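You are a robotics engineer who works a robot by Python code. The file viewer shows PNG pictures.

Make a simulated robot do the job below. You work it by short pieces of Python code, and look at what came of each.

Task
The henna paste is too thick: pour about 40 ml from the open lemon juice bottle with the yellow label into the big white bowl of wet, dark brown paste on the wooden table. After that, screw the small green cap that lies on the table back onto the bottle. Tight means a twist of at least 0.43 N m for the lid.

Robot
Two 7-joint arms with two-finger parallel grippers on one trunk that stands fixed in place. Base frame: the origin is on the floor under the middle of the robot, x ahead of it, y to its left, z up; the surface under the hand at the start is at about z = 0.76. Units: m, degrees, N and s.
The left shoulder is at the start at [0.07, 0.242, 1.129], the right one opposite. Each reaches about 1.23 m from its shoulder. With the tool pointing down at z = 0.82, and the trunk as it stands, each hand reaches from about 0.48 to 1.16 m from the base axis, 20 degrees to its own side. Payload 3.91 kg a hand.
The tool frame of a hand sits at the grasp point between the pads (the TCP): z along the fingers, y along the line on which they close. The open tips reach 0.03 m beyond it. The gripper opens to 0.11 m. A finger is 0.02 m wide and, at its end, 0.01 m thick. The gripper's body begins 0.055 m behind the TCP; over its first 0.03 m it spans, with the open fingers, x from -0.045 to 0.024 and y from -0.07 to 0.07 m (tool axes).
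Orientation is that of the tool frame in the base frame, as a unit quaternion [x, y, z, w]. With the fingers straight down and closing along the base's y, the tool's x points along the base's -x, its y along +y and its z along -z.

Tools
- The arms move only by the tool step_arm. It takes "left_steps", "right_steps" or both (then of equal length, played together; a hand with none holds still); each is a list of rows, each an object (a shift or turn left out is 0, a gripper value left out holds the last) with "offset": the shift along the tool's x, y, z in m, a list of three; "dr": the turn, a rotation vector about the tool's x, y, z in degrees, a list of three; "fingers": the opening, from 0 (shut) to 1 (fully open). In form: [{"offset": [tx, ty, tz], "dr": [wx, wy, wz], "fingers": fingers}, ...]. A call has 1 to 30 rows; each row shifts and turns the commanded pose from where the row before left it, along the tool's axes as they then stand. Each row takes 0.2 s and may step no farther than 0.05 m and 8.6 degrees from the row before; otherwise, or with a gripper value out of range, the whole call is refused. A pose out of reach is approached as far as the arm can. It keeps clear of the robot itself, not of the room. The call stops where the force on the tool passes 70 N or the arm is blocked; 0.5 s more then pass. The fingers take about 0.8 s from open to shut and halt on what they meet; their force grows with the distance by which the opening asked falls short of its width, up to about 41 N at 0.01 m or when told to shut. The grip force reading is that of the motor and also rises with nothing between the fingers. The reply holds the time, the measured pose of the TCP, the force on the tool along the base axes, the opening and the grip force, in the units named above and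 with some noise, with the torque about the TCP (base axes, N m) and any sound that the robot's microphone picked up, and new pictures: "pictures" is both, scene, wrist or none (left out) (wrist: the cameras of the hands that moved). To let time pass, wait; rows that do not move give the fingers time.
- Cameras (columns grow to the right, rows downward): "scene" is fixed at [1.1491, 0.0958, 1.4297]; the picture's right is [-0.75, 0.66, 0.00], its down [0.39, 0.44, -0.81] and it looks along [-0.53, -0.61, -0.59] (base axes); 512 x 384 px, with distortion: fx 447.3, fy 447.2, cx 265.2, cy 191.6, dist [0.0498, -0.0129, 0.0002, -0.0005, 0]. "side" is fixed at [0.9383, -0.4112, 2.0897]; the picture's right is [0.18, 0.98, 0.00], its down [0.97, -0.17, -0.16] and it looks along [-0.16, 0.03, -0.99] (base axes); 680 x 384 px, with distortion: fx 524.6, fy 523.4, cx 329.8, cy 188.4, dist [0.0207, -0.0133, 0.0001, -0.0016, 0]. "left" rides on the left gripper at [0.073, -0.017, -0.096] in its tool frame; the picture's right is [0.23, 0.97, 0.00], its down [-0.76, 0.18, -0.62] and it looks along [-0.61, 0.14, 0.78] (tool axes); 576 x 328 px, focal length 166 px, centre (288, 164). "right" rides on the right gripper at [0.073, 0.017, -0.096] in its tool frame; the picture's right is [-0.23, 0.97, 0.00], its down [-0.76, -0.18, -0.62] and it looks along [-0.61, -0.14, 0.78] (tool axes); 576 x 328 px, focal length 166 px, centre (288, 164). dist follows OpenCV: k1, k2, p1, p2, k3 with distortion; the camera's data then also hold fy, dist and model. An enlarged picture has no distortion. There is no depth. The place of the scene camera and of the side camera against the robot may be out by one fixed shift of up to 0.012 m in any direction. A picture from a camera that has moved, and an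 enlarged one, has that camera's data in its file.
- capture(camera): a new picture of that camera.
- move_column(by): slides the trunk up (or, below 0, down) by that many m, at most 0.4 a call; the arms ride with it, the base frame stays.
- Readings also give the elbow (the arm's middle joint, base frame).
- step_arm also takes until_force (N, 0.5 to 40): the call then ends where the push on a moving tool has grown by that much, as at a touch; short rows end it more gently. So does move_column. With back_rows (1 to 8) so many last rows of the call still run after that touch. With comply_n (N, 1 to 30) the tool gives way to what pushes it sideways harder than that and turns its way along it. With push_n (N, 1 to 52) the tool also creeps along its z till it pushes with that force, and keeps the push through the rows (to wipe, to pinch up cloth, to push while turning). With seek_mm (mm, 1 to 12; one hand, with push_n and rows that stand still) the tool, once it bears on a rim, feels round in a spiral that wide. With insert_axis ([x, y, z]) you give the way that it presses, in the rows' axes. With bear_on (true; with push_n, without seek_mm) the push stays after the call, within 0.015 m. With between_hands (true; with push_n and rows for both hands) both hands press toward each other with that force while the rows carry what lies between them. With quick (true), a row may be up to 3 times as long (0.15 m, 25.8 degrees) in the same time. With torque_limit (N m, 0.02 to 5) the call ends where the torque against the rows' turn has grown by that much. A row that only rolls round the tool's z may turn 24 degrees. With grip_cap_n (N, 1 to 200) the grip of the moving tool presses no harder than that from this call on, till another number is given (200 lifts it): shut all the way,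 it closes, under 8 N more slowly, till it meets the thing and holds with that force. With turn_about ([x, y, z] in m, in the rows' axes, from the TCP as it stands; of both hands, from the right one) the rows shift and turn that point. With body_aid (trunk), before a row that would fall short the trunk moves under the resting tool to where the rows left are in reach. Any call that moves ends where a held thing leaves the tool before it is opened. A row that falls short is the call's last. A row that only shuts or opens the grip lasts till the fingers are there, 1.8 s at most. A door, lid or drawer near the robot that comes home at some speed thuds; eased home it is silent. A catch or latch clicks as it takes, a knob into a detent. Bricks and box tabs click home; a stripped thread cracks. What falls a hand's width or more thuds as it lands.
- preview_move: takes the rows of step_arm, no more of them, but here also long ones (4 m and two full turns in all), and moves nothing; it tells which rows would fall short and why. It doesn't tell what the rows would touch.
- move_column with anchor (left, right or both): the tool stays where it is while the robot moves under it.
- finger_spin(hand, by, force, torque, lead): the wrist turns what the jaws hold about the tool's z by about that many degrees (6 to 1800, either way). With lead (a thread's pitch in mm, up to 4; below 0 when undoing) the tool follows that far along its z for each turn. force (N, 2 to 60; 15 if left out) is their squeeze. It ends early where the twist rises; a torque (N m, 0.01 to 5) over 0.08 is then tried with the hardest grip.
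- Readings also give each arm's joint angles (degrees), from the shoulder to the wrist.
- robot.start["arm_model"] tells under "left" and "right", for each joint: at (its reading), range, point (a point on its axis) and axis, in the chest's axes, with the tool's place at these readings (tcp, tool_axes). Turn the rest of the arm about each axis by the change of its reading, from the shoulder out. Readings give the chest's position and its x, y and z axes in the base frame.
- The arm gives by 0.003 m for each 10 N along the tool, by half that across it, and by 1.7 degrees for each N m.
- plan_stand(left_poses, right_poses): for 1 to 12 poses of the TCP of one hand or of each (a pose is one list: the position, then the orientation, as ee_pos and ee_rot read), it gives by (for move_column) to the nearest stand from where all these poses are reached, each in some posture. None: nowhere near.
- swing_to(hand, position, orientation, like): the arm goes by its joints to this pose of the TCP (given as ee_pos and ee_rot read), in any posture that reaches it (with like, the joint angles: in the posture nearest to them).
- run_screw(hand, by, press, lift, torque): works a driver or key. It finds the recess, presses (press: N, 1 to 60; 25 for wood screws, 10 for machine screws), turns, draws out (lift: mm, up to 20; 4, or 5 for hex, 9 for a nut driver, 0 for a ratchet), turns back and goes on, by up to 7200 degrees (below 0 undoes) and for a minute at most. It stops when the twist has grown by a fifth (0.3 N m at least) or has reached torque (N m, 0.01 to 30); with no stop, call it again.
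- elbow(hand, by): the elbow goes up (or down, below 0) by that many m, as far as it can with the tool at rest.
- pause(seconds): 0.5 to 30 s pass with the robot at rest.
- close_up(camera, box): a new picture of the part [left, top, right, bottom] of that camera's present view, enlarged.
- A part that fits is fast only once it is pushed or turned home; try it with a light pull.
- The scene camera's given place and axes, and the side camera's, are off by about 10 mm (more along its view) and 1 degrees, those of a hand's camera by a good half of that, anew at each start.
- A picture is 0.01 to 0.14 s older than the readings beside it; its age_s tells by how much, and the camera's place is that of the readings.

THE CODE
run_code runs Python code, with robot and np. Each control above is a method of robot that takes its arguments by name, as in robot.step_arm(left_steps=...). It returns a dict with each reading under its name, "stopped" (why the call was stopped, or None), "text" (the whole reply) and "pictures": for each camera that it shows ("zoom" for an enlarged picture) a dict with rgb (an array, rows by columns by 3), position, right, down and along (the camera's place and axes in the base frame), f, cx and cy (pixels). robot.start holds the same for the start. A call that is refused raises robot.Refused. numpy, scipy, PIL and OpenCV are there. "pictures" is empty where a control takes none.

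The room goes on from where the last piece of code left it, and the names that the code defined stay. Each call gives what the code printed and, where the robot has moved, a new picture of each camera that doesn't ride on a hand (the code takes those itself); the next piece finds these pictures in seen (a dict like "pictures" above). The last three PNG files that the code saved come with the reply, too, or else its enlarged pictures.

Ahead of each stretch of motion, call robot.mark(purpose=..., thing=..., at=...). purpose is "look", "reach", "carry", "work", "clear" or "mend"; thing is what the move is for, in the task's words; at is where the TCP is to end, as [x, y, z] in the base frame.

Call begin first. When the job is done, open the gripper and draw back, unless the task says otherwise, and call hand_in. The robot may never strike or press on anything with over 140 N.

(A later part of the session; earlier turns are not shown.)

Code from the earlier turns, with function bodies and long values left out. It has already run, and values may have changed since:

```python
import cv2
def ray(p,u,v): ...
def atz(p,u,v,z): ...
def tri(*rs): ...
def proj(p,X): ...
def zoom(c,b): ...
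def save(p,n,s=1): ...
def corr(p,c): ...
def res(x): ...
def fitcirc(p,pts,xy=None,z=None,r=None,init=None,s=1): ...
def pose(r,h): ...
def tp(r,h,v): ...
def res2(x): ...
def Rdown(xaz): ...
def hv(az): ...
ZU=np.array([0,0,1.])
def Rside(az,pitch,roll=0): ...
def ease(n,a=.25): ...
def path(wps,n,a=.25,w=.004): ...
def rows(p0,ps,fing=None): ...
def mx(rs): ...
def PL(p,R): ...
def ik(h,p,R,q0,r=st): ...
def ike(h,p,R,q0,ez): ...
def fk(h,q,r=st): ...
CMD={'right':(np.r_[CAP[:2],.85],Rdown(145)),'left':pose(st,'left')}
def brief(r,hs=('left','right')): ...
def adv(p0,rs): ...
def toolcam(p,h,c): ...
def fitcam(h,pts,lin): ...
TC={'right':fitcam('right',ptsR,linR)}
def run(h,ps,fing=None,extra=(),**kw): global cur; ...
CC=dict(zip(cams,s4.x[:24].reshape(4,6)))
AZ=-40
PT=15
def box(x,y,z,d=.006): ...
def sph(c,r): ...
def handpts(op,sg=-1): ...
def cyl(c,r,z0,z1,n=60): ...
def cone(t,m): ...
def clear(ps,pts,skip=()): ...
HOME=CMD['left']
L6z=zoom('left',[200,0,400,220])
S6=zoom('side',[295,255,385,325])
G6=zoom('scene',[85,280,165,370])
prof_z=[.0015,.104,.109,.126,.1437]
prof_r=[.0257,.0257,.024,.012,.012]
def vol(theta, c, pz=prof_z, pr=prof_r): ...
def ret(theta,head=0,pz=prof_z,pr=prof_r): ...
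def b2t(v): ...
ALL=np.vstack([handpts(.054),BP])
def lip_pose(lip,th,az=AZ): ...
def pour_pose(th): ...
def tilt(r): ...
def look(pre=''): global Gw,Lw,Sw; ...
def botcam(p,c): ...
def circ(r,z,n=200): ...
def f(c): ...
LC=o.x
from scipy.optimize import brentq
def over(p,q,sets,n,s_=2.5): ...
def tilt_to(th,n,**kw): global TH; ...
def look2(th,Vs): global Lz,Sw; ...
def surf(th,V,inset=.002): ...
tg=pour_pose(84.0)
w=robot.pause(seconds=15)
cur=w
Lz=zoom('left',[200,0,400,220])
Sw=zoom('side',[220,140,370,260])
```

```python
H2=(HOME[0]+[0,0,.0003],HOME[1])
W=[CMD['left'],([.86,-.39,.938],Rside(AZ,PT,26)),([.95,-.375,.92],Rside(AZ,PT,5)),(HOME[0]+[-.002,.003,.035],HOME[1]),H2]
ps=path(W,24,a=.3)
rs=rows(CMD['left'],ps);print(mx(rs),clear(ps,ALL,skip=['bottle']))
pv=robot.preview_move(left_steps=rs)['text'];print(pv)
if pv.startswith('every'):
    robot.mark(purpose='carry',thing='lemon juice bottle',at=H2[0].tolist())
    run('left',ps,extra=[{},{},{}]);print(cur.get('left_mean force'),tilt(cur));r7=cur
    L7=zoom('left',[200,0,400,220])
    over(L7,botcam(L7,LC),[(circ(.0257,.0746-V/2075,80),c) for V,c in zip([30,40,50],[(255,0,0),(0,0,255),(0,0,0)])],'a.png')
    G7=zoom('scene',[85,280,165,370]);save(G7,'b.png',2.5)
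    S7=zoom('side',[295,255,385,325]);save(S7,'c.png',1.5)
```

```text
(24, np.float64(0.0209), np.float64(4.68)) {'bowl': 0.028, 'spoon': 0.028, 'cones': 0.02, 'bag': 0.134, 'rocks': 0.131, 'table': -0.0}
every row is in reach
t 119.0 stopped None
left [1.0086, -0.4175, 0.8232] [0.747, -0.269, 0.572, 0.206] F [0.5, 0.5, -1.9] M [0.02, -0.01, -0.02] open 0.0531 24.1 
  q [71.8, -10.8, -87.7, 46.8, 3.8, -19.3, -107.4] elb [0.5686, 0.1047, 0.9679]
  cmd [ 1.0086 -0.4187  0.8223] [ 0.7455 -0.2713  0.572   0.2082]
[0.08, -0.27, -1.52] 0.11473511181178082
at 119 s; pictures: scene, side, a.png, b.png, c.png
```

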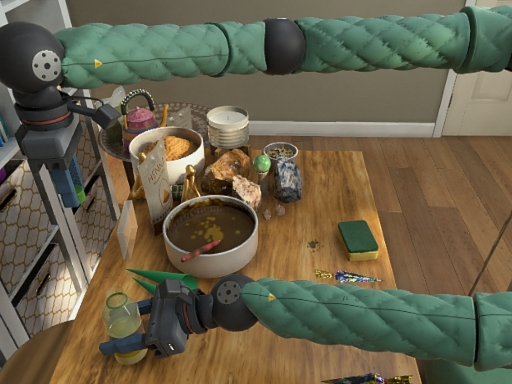

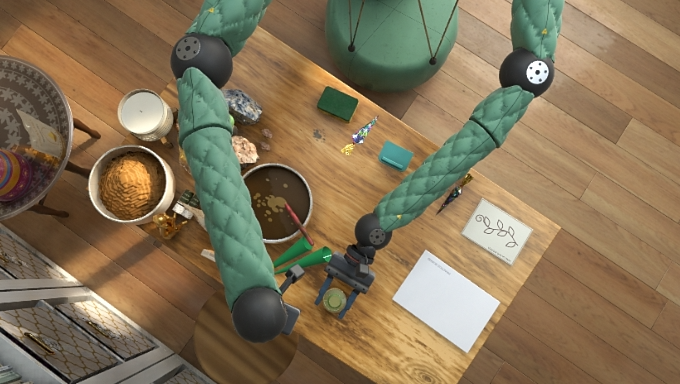

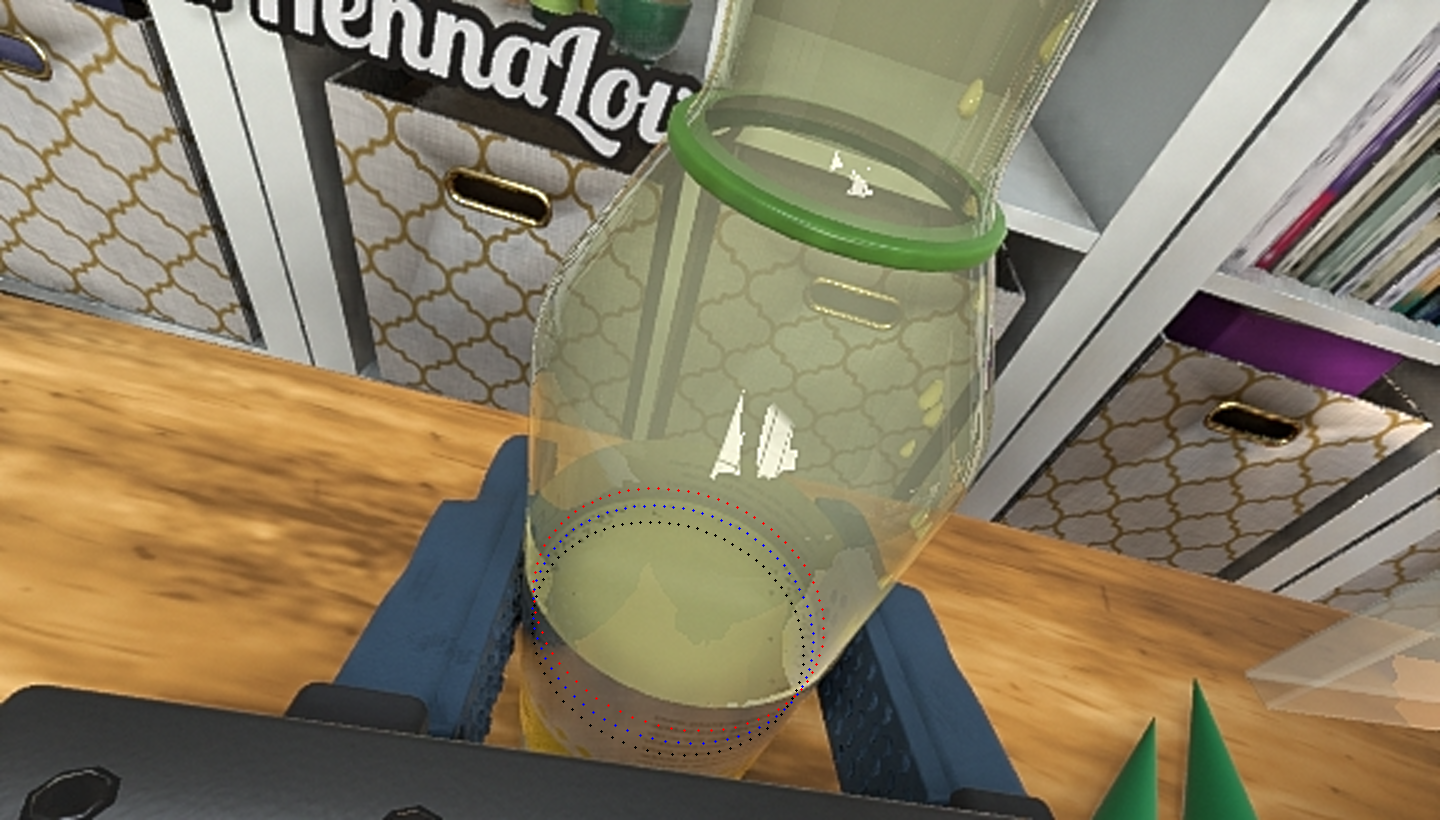

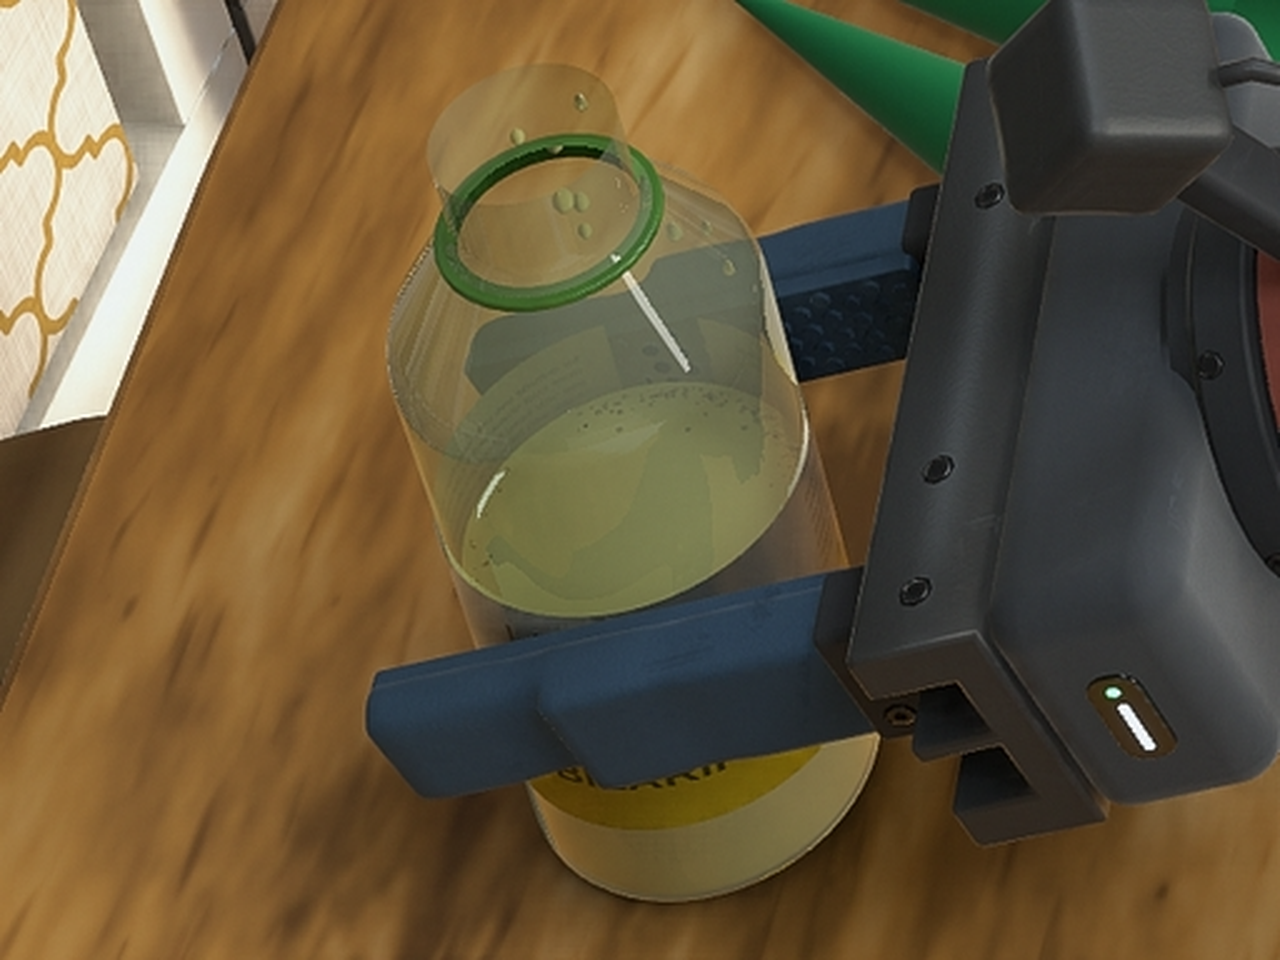

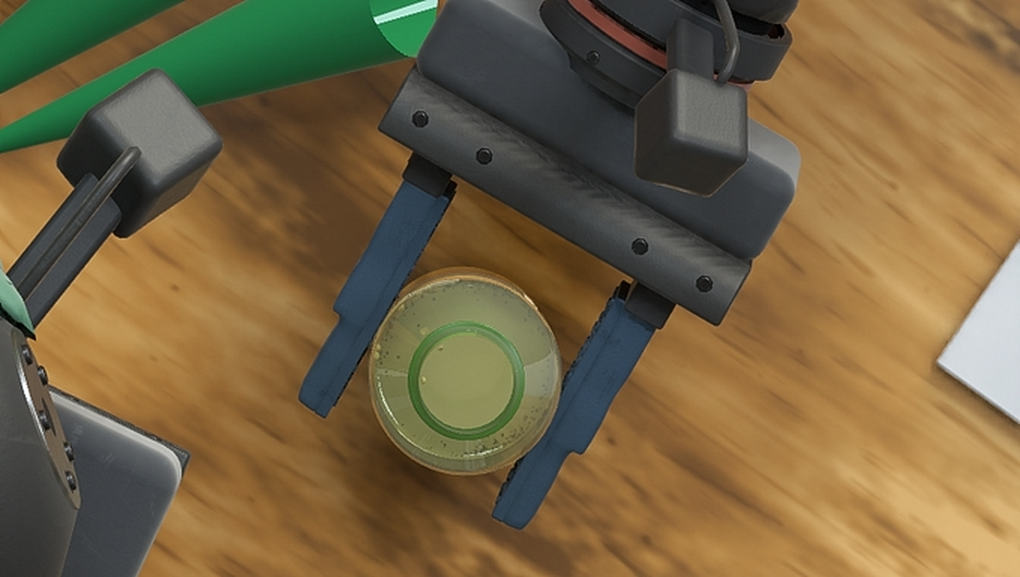

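```python
G6c,G7c=corr(G6,CC['scene']),corr(G7,CC['scene'])
t6=tri(ray(G6c,542/2.5,221/2.5),ray(corr(S6,CC['side']),464/1.5,383/1.5));t7=tri(ray(G7c,549/2.5,223/2.5),ray(corr(S7,CC['side']),467/1.5,380/1.5));print(t6,t7)
a=fitcirc(G6c,[(431,495),(455,410),(520,348),(590,316),(660,306),(740,327)],xy=t6[0][:2],r=.0257,init=[0,0,.83,0],s=2.5);b=fitcirc(G7c,[(465,535),(490,470),(550,418),(620,389),(690,381),(760,400)],xy=t7[0][:2],r=.0257,init=[0,0,.81,0],s=2.5)
print(a,b,(a[0][2]-b[0][2])*2075)
p,R=CMD['left']
run('left',[(p-[0,0,.0012],R)],extra=[{'fingers':0},{},{},{}],grip_cap_n=36);print(cur.get('left_mean force'))
MO=np.array([*t7[0][:2],.9047])
above=(MO+[0,0,.0328+.009],Rdown(172))
ps=path([CMD['right'],([1.005,-.44,.98],Rdown(168)),above],10)
rs=rows(CMD['right'],ps);print(mx(rs))
pv=robot.preview_move(right_steps=rs+[{'offset':[0,0,.022]}]+[{'dr':[0,0,40]}]*8)['text'];print(pv)
```

```text
(array([ 1.0084, -0.4191,  0.8881]), [9.327036675305115e-05, 9.327036675313203e-05]) (array([ 1.0078, -0.4182,  0.8879]), [0.00012012576218680538, 0.00012012576218674691])
(array([ 1.0084, -0.4191,  0.8386,  0.0257]), 0.00019158989582986172) (array([ 1.0078, -0.4182,  0.8217,  0.0257]), 0.00028890554734811524) 35.01031340333493
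t 120.1 stopped None
left [1.0088, -0.4173, 0.823] [0.746, -0.27, 0.572, 0.206] F [0.3, 0.4, 1.5] M [0.02, -0.05, 0.0] open 0.053 32.4 
  q [71.8, -10.8, -87.7, 46.6, 3.8, -19.2, -107.4] elb [0.5708, 0.1046, 0.9637]
  cmd [ 1.0086 -0.4187  0.8211] [ 0.7455 -0.2713  0.572   0.2082]
[0.02, 0.02, 0.83]
(10, np.float64(0.0202), np.float64(4.17))
every row is in reach
at 120 s; pictures: scene, side
```

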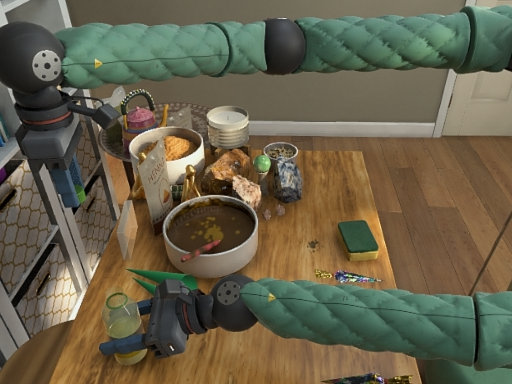

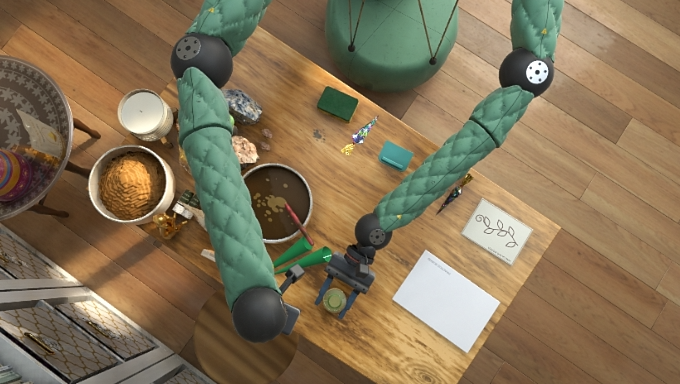

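```python
cur=robot.pause(seconds=2)
G8=zoom('scene',[85,280,165,370]);L8=zoom('left',[200,0,400,220]);R8=zoom('right',[310,0,410,70])
def enh(im):
    l=cv2.cvtColor(im,cv2.COLOR_RGB2LAB);l[...,0]=cv2.createCLAHE(3,(4,4)).apply(l[...,0]);return cv2.cvtColor(l,cv2.COLOR_LAB2RGB)
save(np.hstack([enh(G6['rgb'][10:260,145:335].copy()),enh(G8['rgb'][10:260,145:335].copy())]),'a.png',4)
save(np.hstack([enh(L6z['rgb'][150:300,195:365].copy()),enh(L8['rgb'][150:300,195:365].copy())]),'b.png',4)
save(R8,'c.png',2)
```

```text
at 122 s; pictures: scene, side, a.png, b.png, c.png
```

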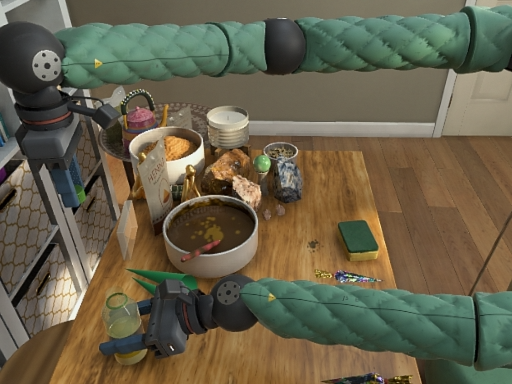

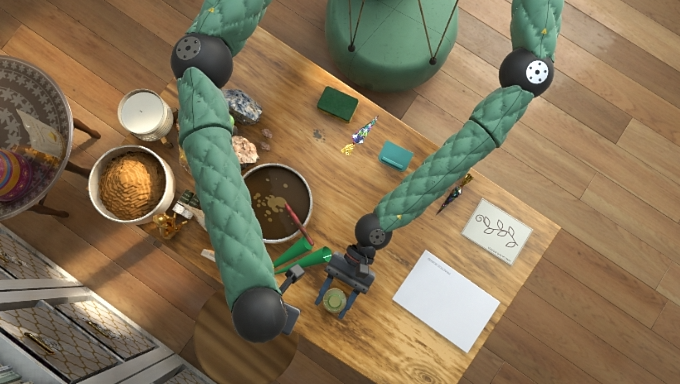

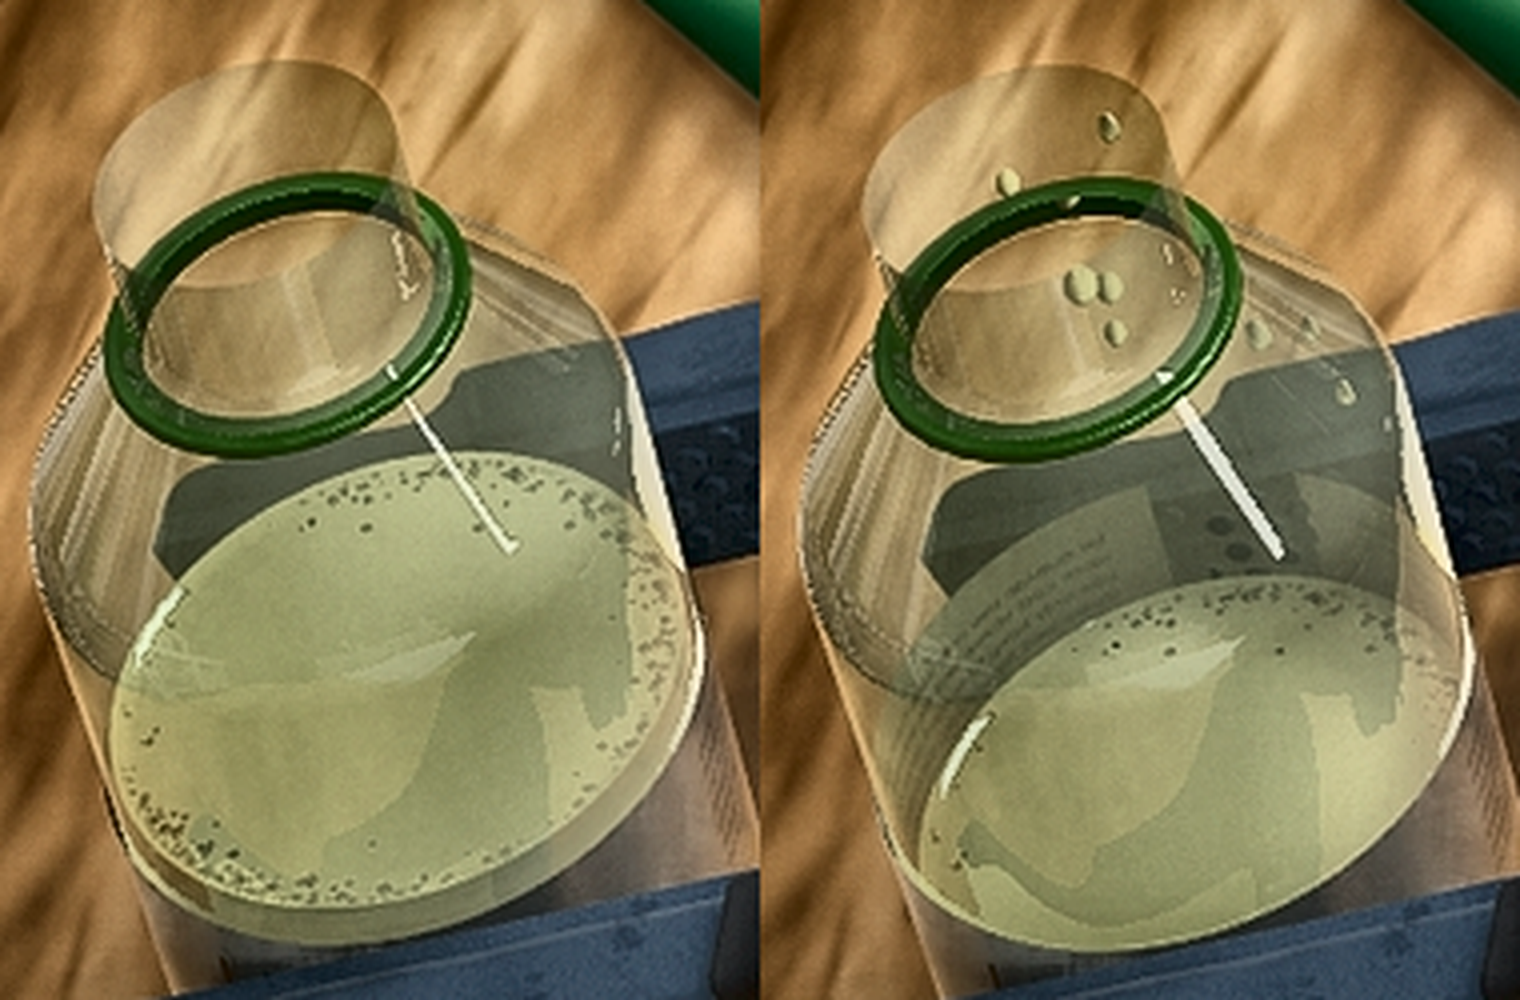

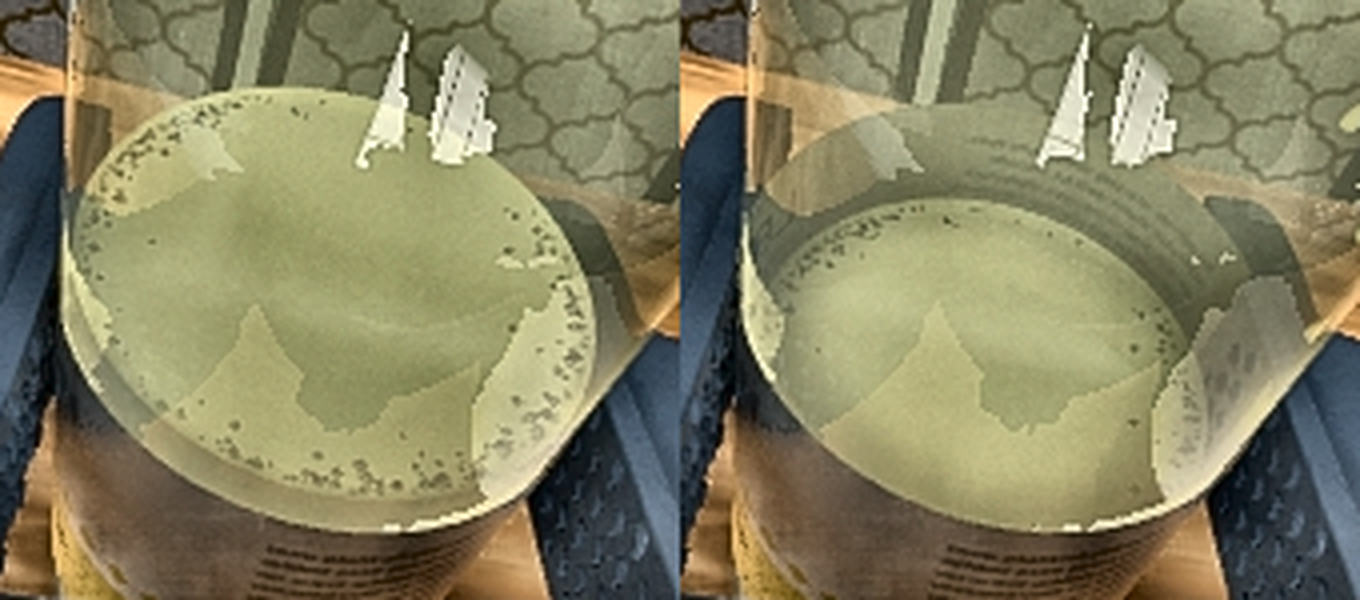

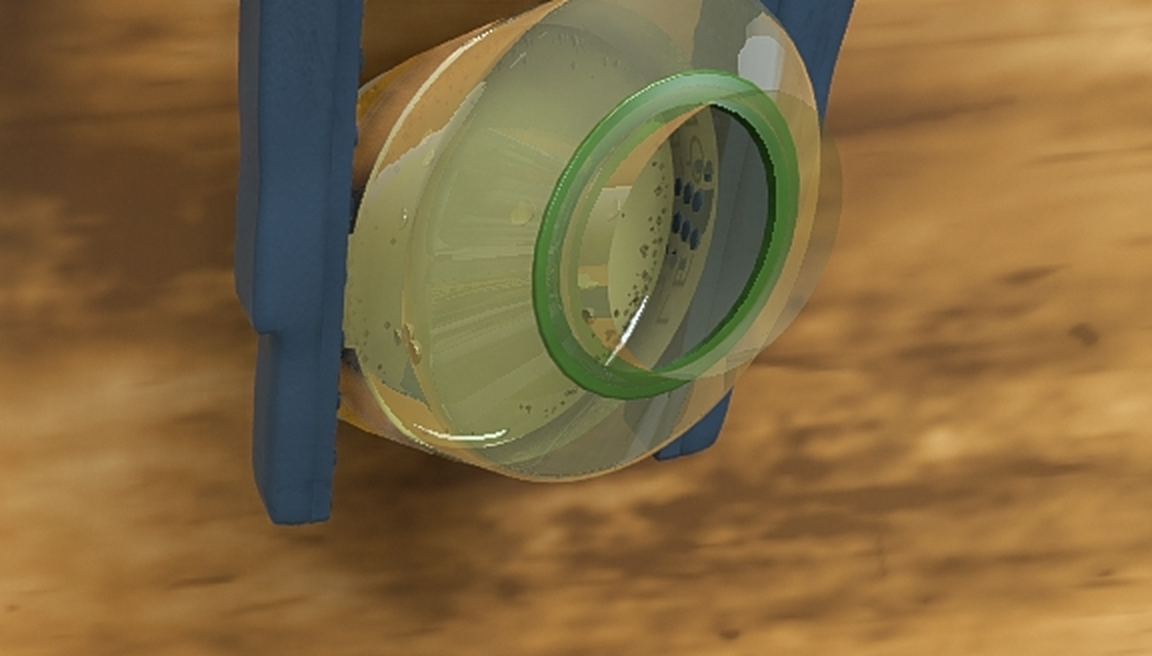

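```python
G8c=corr(G8,CC['scene'])
f1=lambda u,v:(u/4+145,v/4+10)
for b0,b1 in[((366,528),(410,652)),((311,521),(355,645)),((478,527),(520,650)),((152,735),(201,855))]:
    X=atz(G6c,*f1(*b0),.838);X[:2]+=t7[0][:2]-t6[0][:2]
    Y=tri(ray(G8c,*f1(*b1)),(X,ZU));print('scene',.838-Y[0][2],Y[1][0])
f2=lambda u,v:(u/4+195,v/4+150)
q=botcam(L8,LC)
a=fitcirc(q,[f2(*x) for x in[(75,220),(120,140),(200,97),(280,87),(520,185),(570,250),(596,330)]],xy=[0,0],r=.0257,init=[0,0,.07,0])
b=fitcirc(q,[f2(x[0]-680,x[1]) for x in[(765,295),(800,245),(870,207),(950,198),(1060,220),(1140,275),(1185,340)]],xy=[0,0],r=.0257,init=[0,0,.06,0])
print(a,b,(a[0][2]-b[0][2])*2075)
```

```text
scene 0.017819048073301813 0.00011517357438388284
scene 0.017785787494401406 0.00014567445500125273
scene 0.017662372431727413 0.00012389774887156454
scene 0.017269553807614524 1.9626274183968066e-05
(array([0.    , 0.    , 0.0745, 0.0257]), 0.0003673259510815857) (array([0.    , 0.    , 0.0574, 0.0257]), 0.0003313384257026936) 35.518689782621074
at 122 s; pictures: none, as the robot has not moved
```

```python
robot.mark(purpose='carry',thing='small green cap',at=(MO+[0,0,.022]).tolist())
ps=path([CMD['right'],([1.005,-.44,.98],Rdown(168)),above],10)
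run('right',ps,extra=[{},{}]);brief(cur,['left']);print([ (k,v) for k,v in cur.items() if 'allow' in k]);r9=cur
R9=zoom('right',[230,80,350,170]);save(R9,'a.png',2.5)
G9=zoom('scene',[85,255,155,325]);save(G9,'b.png',2.5)
L9=robot.capture(camera='left')['pictures']['left'];save(L9,'c.png',2)
```

```text
t 124.7 stopped None
right [1.0052, -0.4169, 0.9484] [0.069, 0.998, -0.003, 0.0] F [-0.7, 0.3, -0.5] M [0.04, -0.02, 0.01] open 0.0303 22.5 
  q [84.0, 38.3, -74.7, 60.2, -100.6, 97.2, -151.6] elb [0.5157, -0.5479, 1.0926]
  cmd [ 1.0078 -0.4182  0.9465] [0.0698 0.9976 0.     0.    ]
t 124.7 stopped None
left [1.0087, -0.4175, 0.8229] [0.746, -0.272, 0.572, 0.207] F [1.0, 0.4, 3.1] M [0.06, -0.09, -0.02] open 0.053 32.9 
  q [71.8, -11.0, -87.7, 46.5, 3.6, -19.3, -107.4] elb [0.5658, 0.1048, 0.9649]
[("right joints allow a turn about the tool's z of", [330.0, -10.0])]
at 125 s; pictures: scene, side, a.png, b.png, c.png
```

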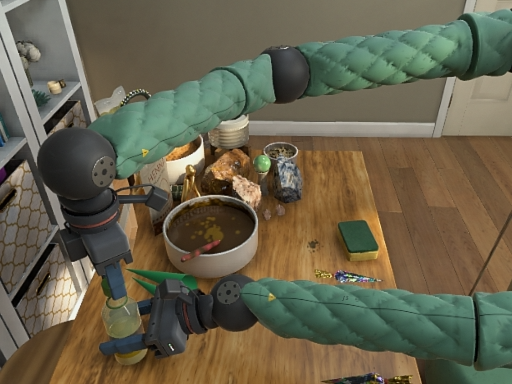

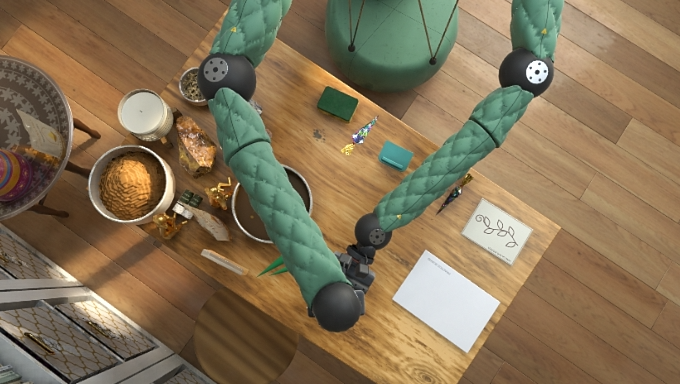

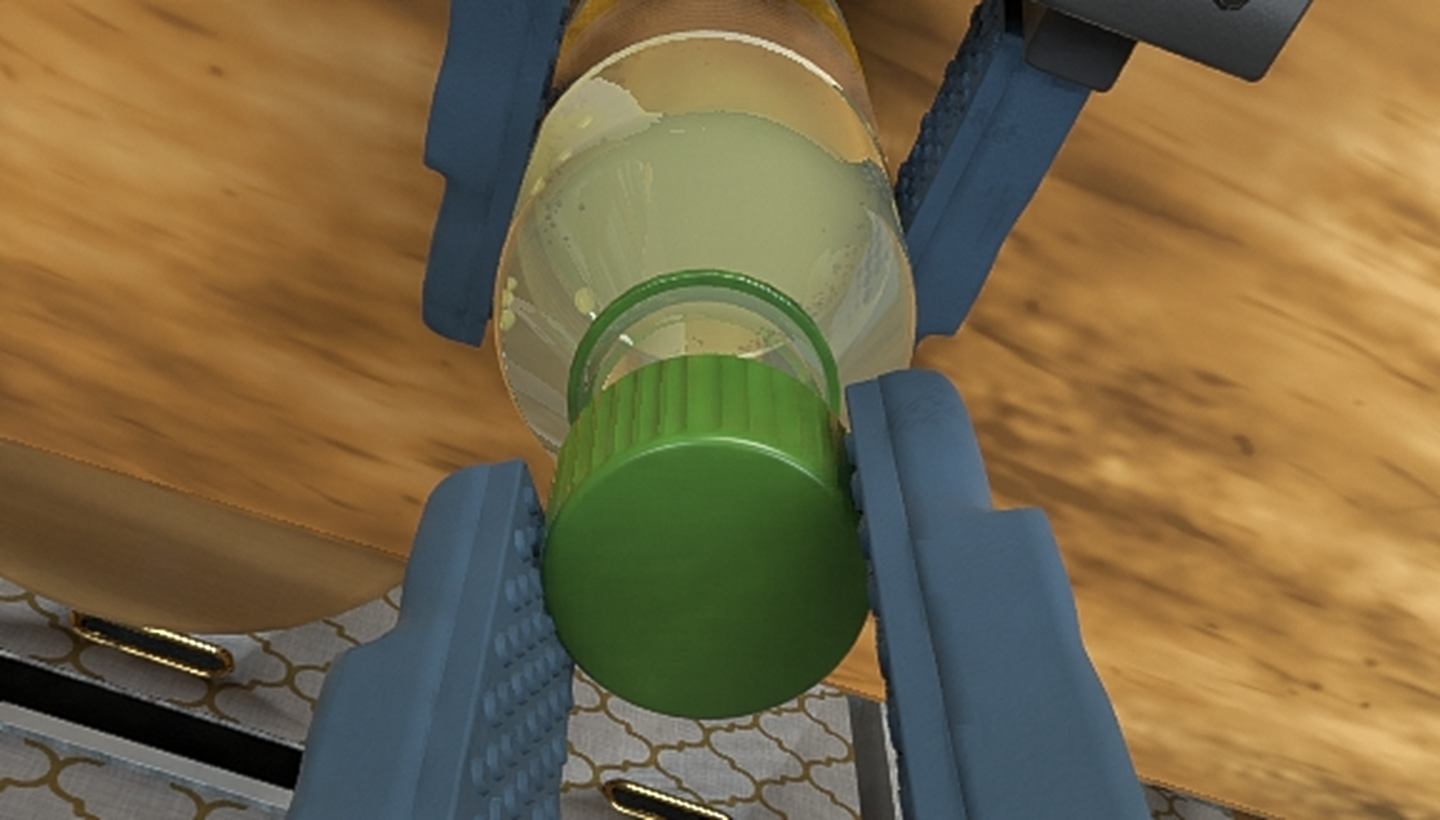

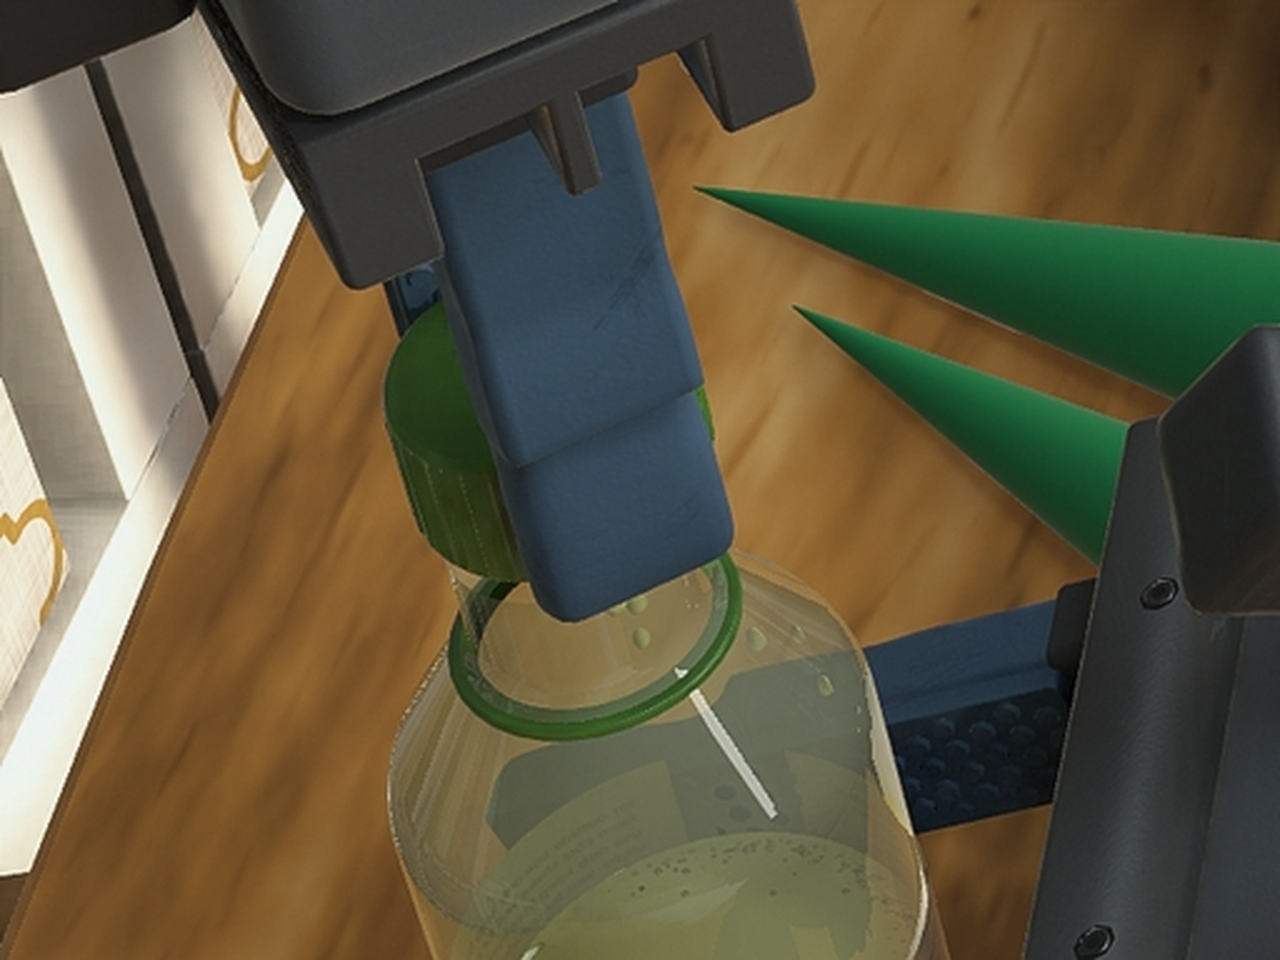

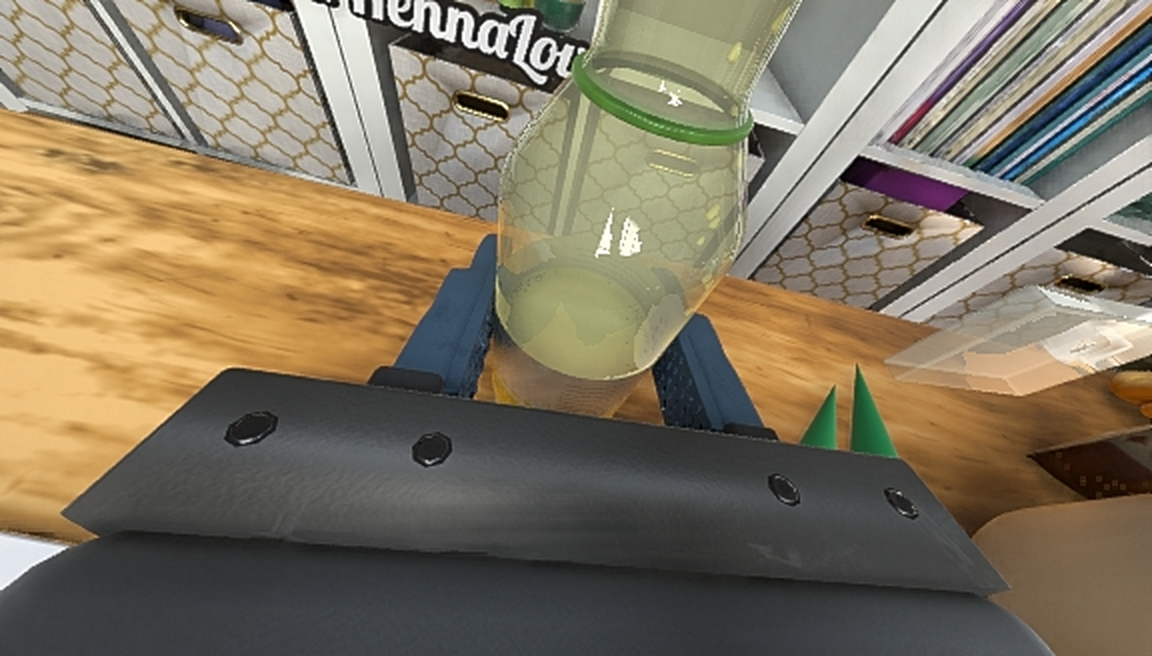

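```python
Rt=toolcam(R9,'right',TC['right']);G9c=corr(G9,CC['scene'])
ring=[(567,400),(578,348),(620,293),(665,273),(705,268),(760,280),(810,315),(837,370),(840,400)]
for z in(.059,.061,.063): print('ring in tool',fitcirc(Rt,ring,z=z,init=[0,0,0,.016],s=2.5))
print('cap in tool',fitcirc(Rt,[(542,575),(560,640),(620,697),(710,718),(790,699),(850,647)],z=.0155,init=[0,0,0,.016],s=2.5))
rg=fitcirc(G9c,[(448,658),(465,705),(510,733),(560,741),(640,722),(705,675),(738,625),(742,590)],z=.8868,init=[1,-.42,0,.016],s=2.5);print('ring',rg)
# cap silhouette sides against the vertical through the ring centre
for uv in[(388,430),(427,538),(714,425),(704,390)]:
    o,d=ray(G9c,uv[0]/2.5,uv[1]/2.5);n=np.cross(d,ZU);n/=np.linalg.norm(n);print(uv,n,(o-rg[0][:3])@n)
for z in(.9145,.9165):print('cap bottom',fitcirc(G9c,[(430,542),(450,562),(485,577),(522,582),(715,437)],z=z,r=.0157,init=[1,-.42,0,.016],s=2.5))
```

```text
ring in tool (array([-0.0019, -0.0008,  0.059 ,  0.016 ]), 6.788160243671624e-05)
ring in tool (array([-0.0028, -0.0011,  0.061 ,  0.0162]), 6.87037347918357e-05)
ring in tool (array([-0.0037, -0.0013,  0.063 ,  0.0164]), 6.952586715389416e-05)
cap in tool (array([-0.0004,  0.0002,  0.0155,  0.0155]), 2.0037214316767703e-05)
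ring (array([ 1.0077, -0.4192,  0.8868,  0.016 ]), 0.00011432073393170513)
(388, 430) [-0.9685  0.2491  0.    ] -0.014343243851877708
(427, 538) [-0.9683  0.2499  0.    ] -0.013893130434080003
(714, 425) [-0.9513  0.3083  0.    ] 0.01775461956144513
(704, 390) [-0.9513  0.3082  0.    ] 0.017710525937090778
cap bottom (array([ 1.0068, -0.4156,  0.9145,  0.0157]), 3.759373016290729e-05)
cap bottom (array([ 1.0074, -0.4138,  0.9165,  0.0157]), 1.8902589478606735e-05)
at 125 s; pictures: none, as the robot has not moved
```

```python
AIM=np.array(cur['right_ee_pos'])[:2]+[.0017,-.0015]
p,R=CMD['right']
run('right',path([CMD['right'],(p+[.0017,-.0010,-.0075],R)],3),extra=[{}]);print('aim',AIM)
def capcheck():
    global R9,G9
    R9=zoom('right',[230,80,350,170]);save(R9,'a.png',2.5)
    G9=zoom('scene',[85,255,155,325]);save(G9,'b.png',2.5)
    save(zoom('left',[240,0,440,110]),'c.png',2)
capcheck()
```

```text
t 125.6 stopped None
right [1.006, -0.4176, 0.939] [0.07, 0.998, -0.003, 0.0] F [0.4, 0.5, 0.0] M [-0.02, -0.02, 0.03] open 0.0303 22.4 
  q [83.6, 38.2, -74.8, 59.7, -100.8, 96.7, -151.9] elb [0.5163, -0.5491, 1.0885]
  cmd [ 1.0095 -0.4192  0.939 ] [0.0698 0.9976 0.     0.    ]
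aim [ 1.0069 -0.4184]
at 126 s; pictures: scene, side, a.png, b.png, c.png
```

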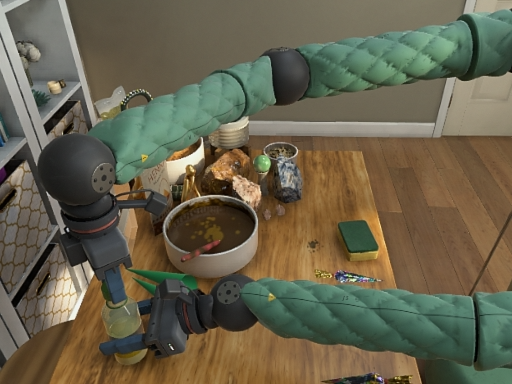

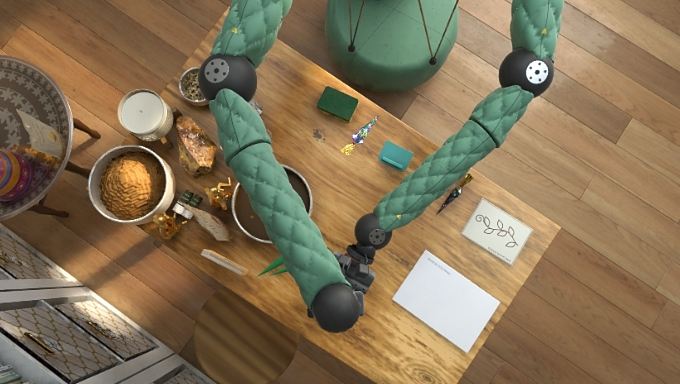

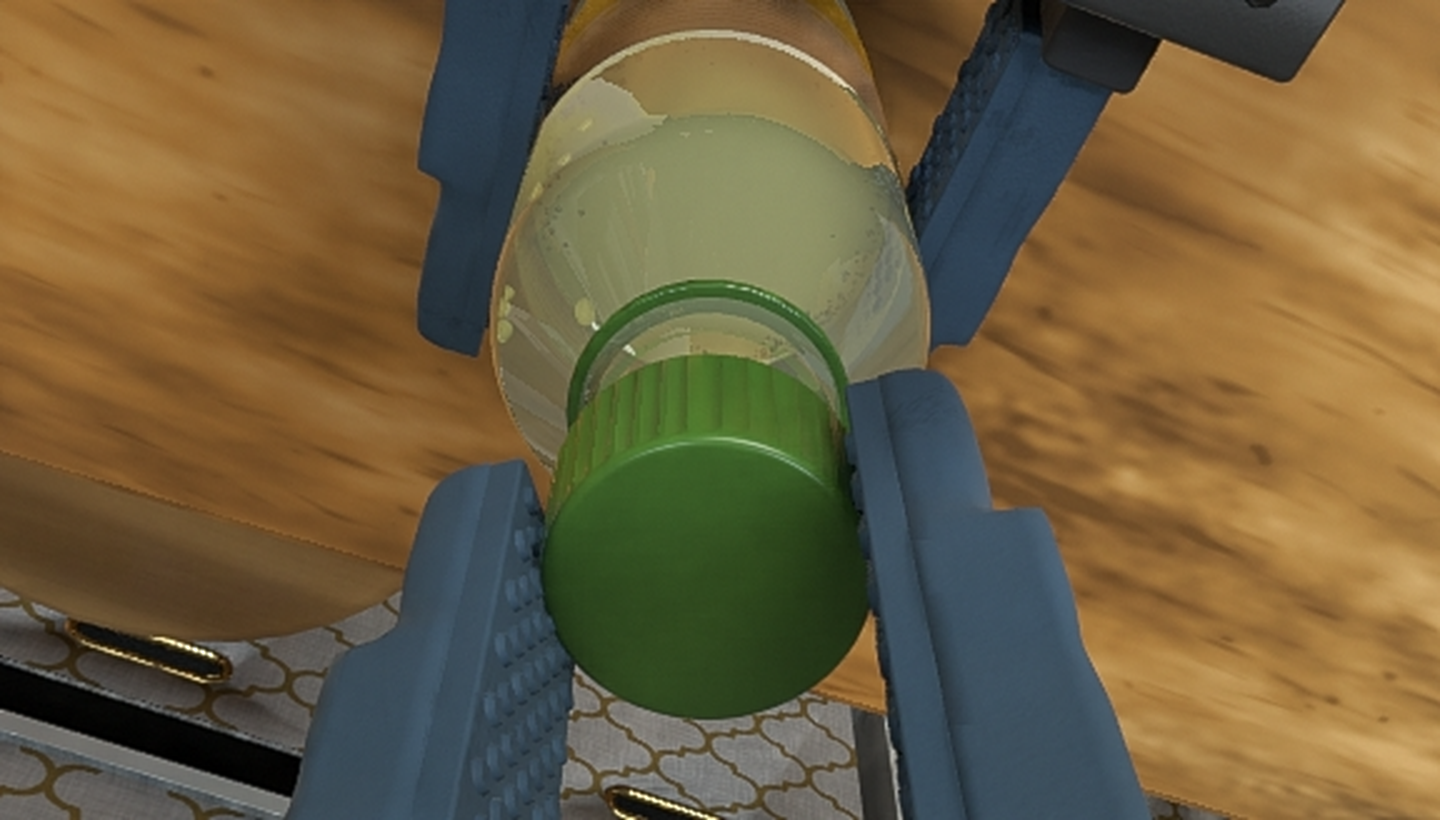

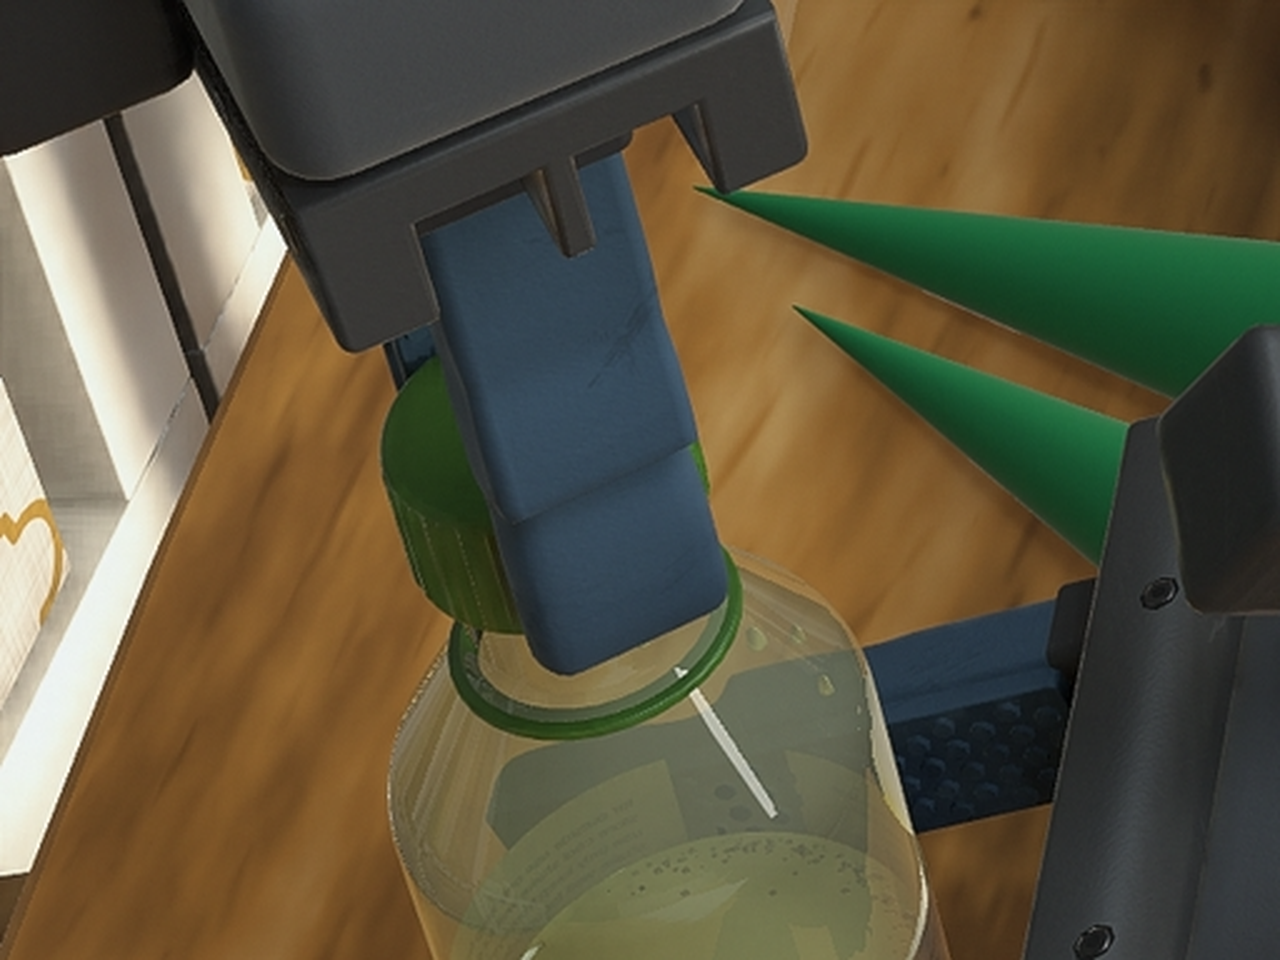

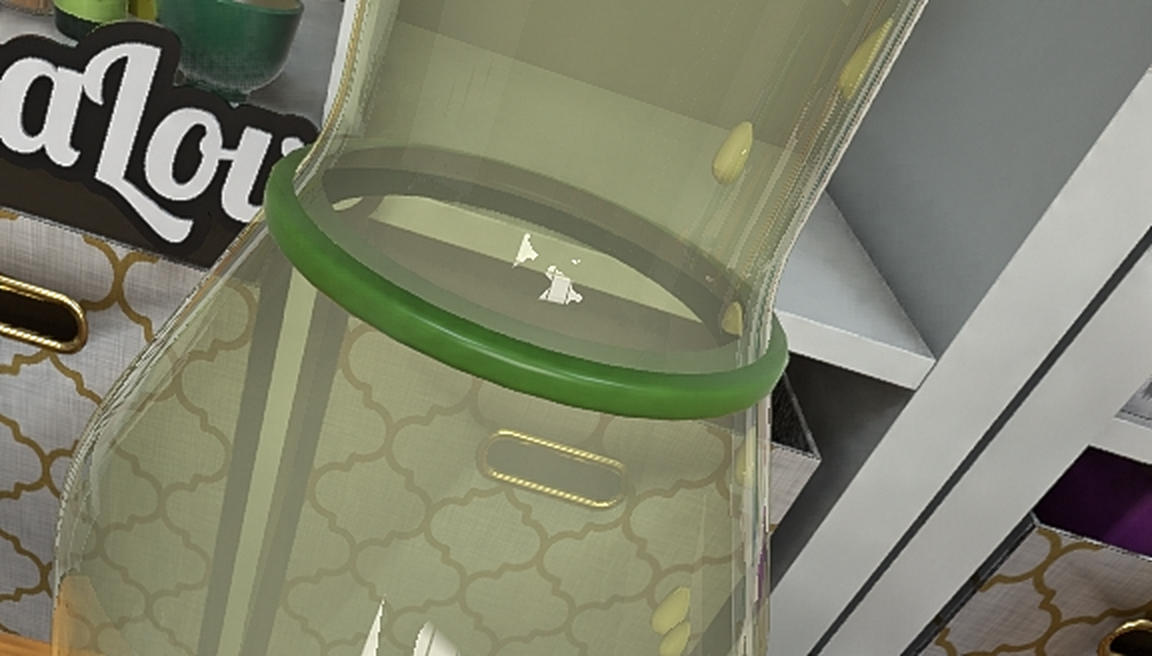

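```python
Rt=toolcam(R9,'right',TC['right']);G9c=corr(G9,CC['scene'])
ring=[(566,415),(578,362),(622,305),(668,284),(708,279),(765,291),(818,328),(845,380)]
for z in(.051,.053): print('ring in tool',fitcirc(Rt,ring,z=z,init=[0,0,0,.016],s=2.5))
for uv in[(385,486),(424,590),(709,480),(698,446)]:
    o,d=ray(G9c,uv[0]/2.5,uv[1]/2.5);n=np.cross(d,ZU);n/=np.linalg.norm(n);print(uv,n,(o-rg[0][:3])@n)
```

```text
ring in tool (array([-0.0002,  0.0002,  0.051 ,  0.0159]), 7.68668209814719e-05)
ring in tool (array([-0.0011, -0.0001,  0.053 ,  0.0161]), 7.784517202550034e-05)
(385, 486) [-0.9694  0.2454  0.    ] -0.016331009701514743
(424, 590) [-0.9692  0.2464  0.    ] -0.015785241292045712
(709, 480) [-0.9525  0.3046  0.    ] 0.015722083892189903
(698, 446) [-0.9526  0.3043  0.    ] 0.01555887150729473
at 126 s; pictures: none, as the robot has not moved
```

```python
cur=robot.step_arm(right_steps=[{'offset':[0,0,.002]}]*9,until_force=4);print(cur['text'])
capcheck()
```

```text
time_s: 127.6
left_ee_pos: [1.0085, -0.4171, 0.823]
left_ee_rot: [0.746, -0.271, 0.572, 0.207]
left_wrist_force: [-0.2, -0.7, -3.3]
left_moment: [0.01, -0.1, 0.02]
left_opening: 0.053
left_grasp_force: 32.4
left_joint angles: [71.8, -10.8, -87.8, 46.8, 3.8, -19.4, -107.4]
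left_elbow: [0.5701, 0.1053, 0.9655]
right_ee_pos: [1.0069, -0.4175, 0.9297]
right_ee_rot: [0.07, 0.998, -0.002, -0.002]
right_wrist_force: [0.2, 0.7, 1.1]
right_moment: [0.07, 0.06, 0.0]
right_opening: 0.0303
right_grasp_force: 22.9
right_joint angles: [83.1, 38.2, -74.8, 59.8, -100.7, 96.3, -151.8]
right_elbow: [0.5165, -0.5505, 1.0859]
right joints allow a turn about the tool's z of: [330.0, -10.0]
trunk travel left (down, up): [-0.573, 0.367]
chest position: [0.0141, -0.0061, 1.1265]
chest axes: [[0.9999, 0.0, -0.0124], [0.0001, 1.0, 0.0048], [0.0124, -0.0048, 0.9999]]
stopped in row 7 (right hand): the force on the tool changed by as much as was asked; the commanded pose now lies on the row's line, as far along as the tool got
at 128 s; pictures: scene, side, a.png, b.png, c.png
```

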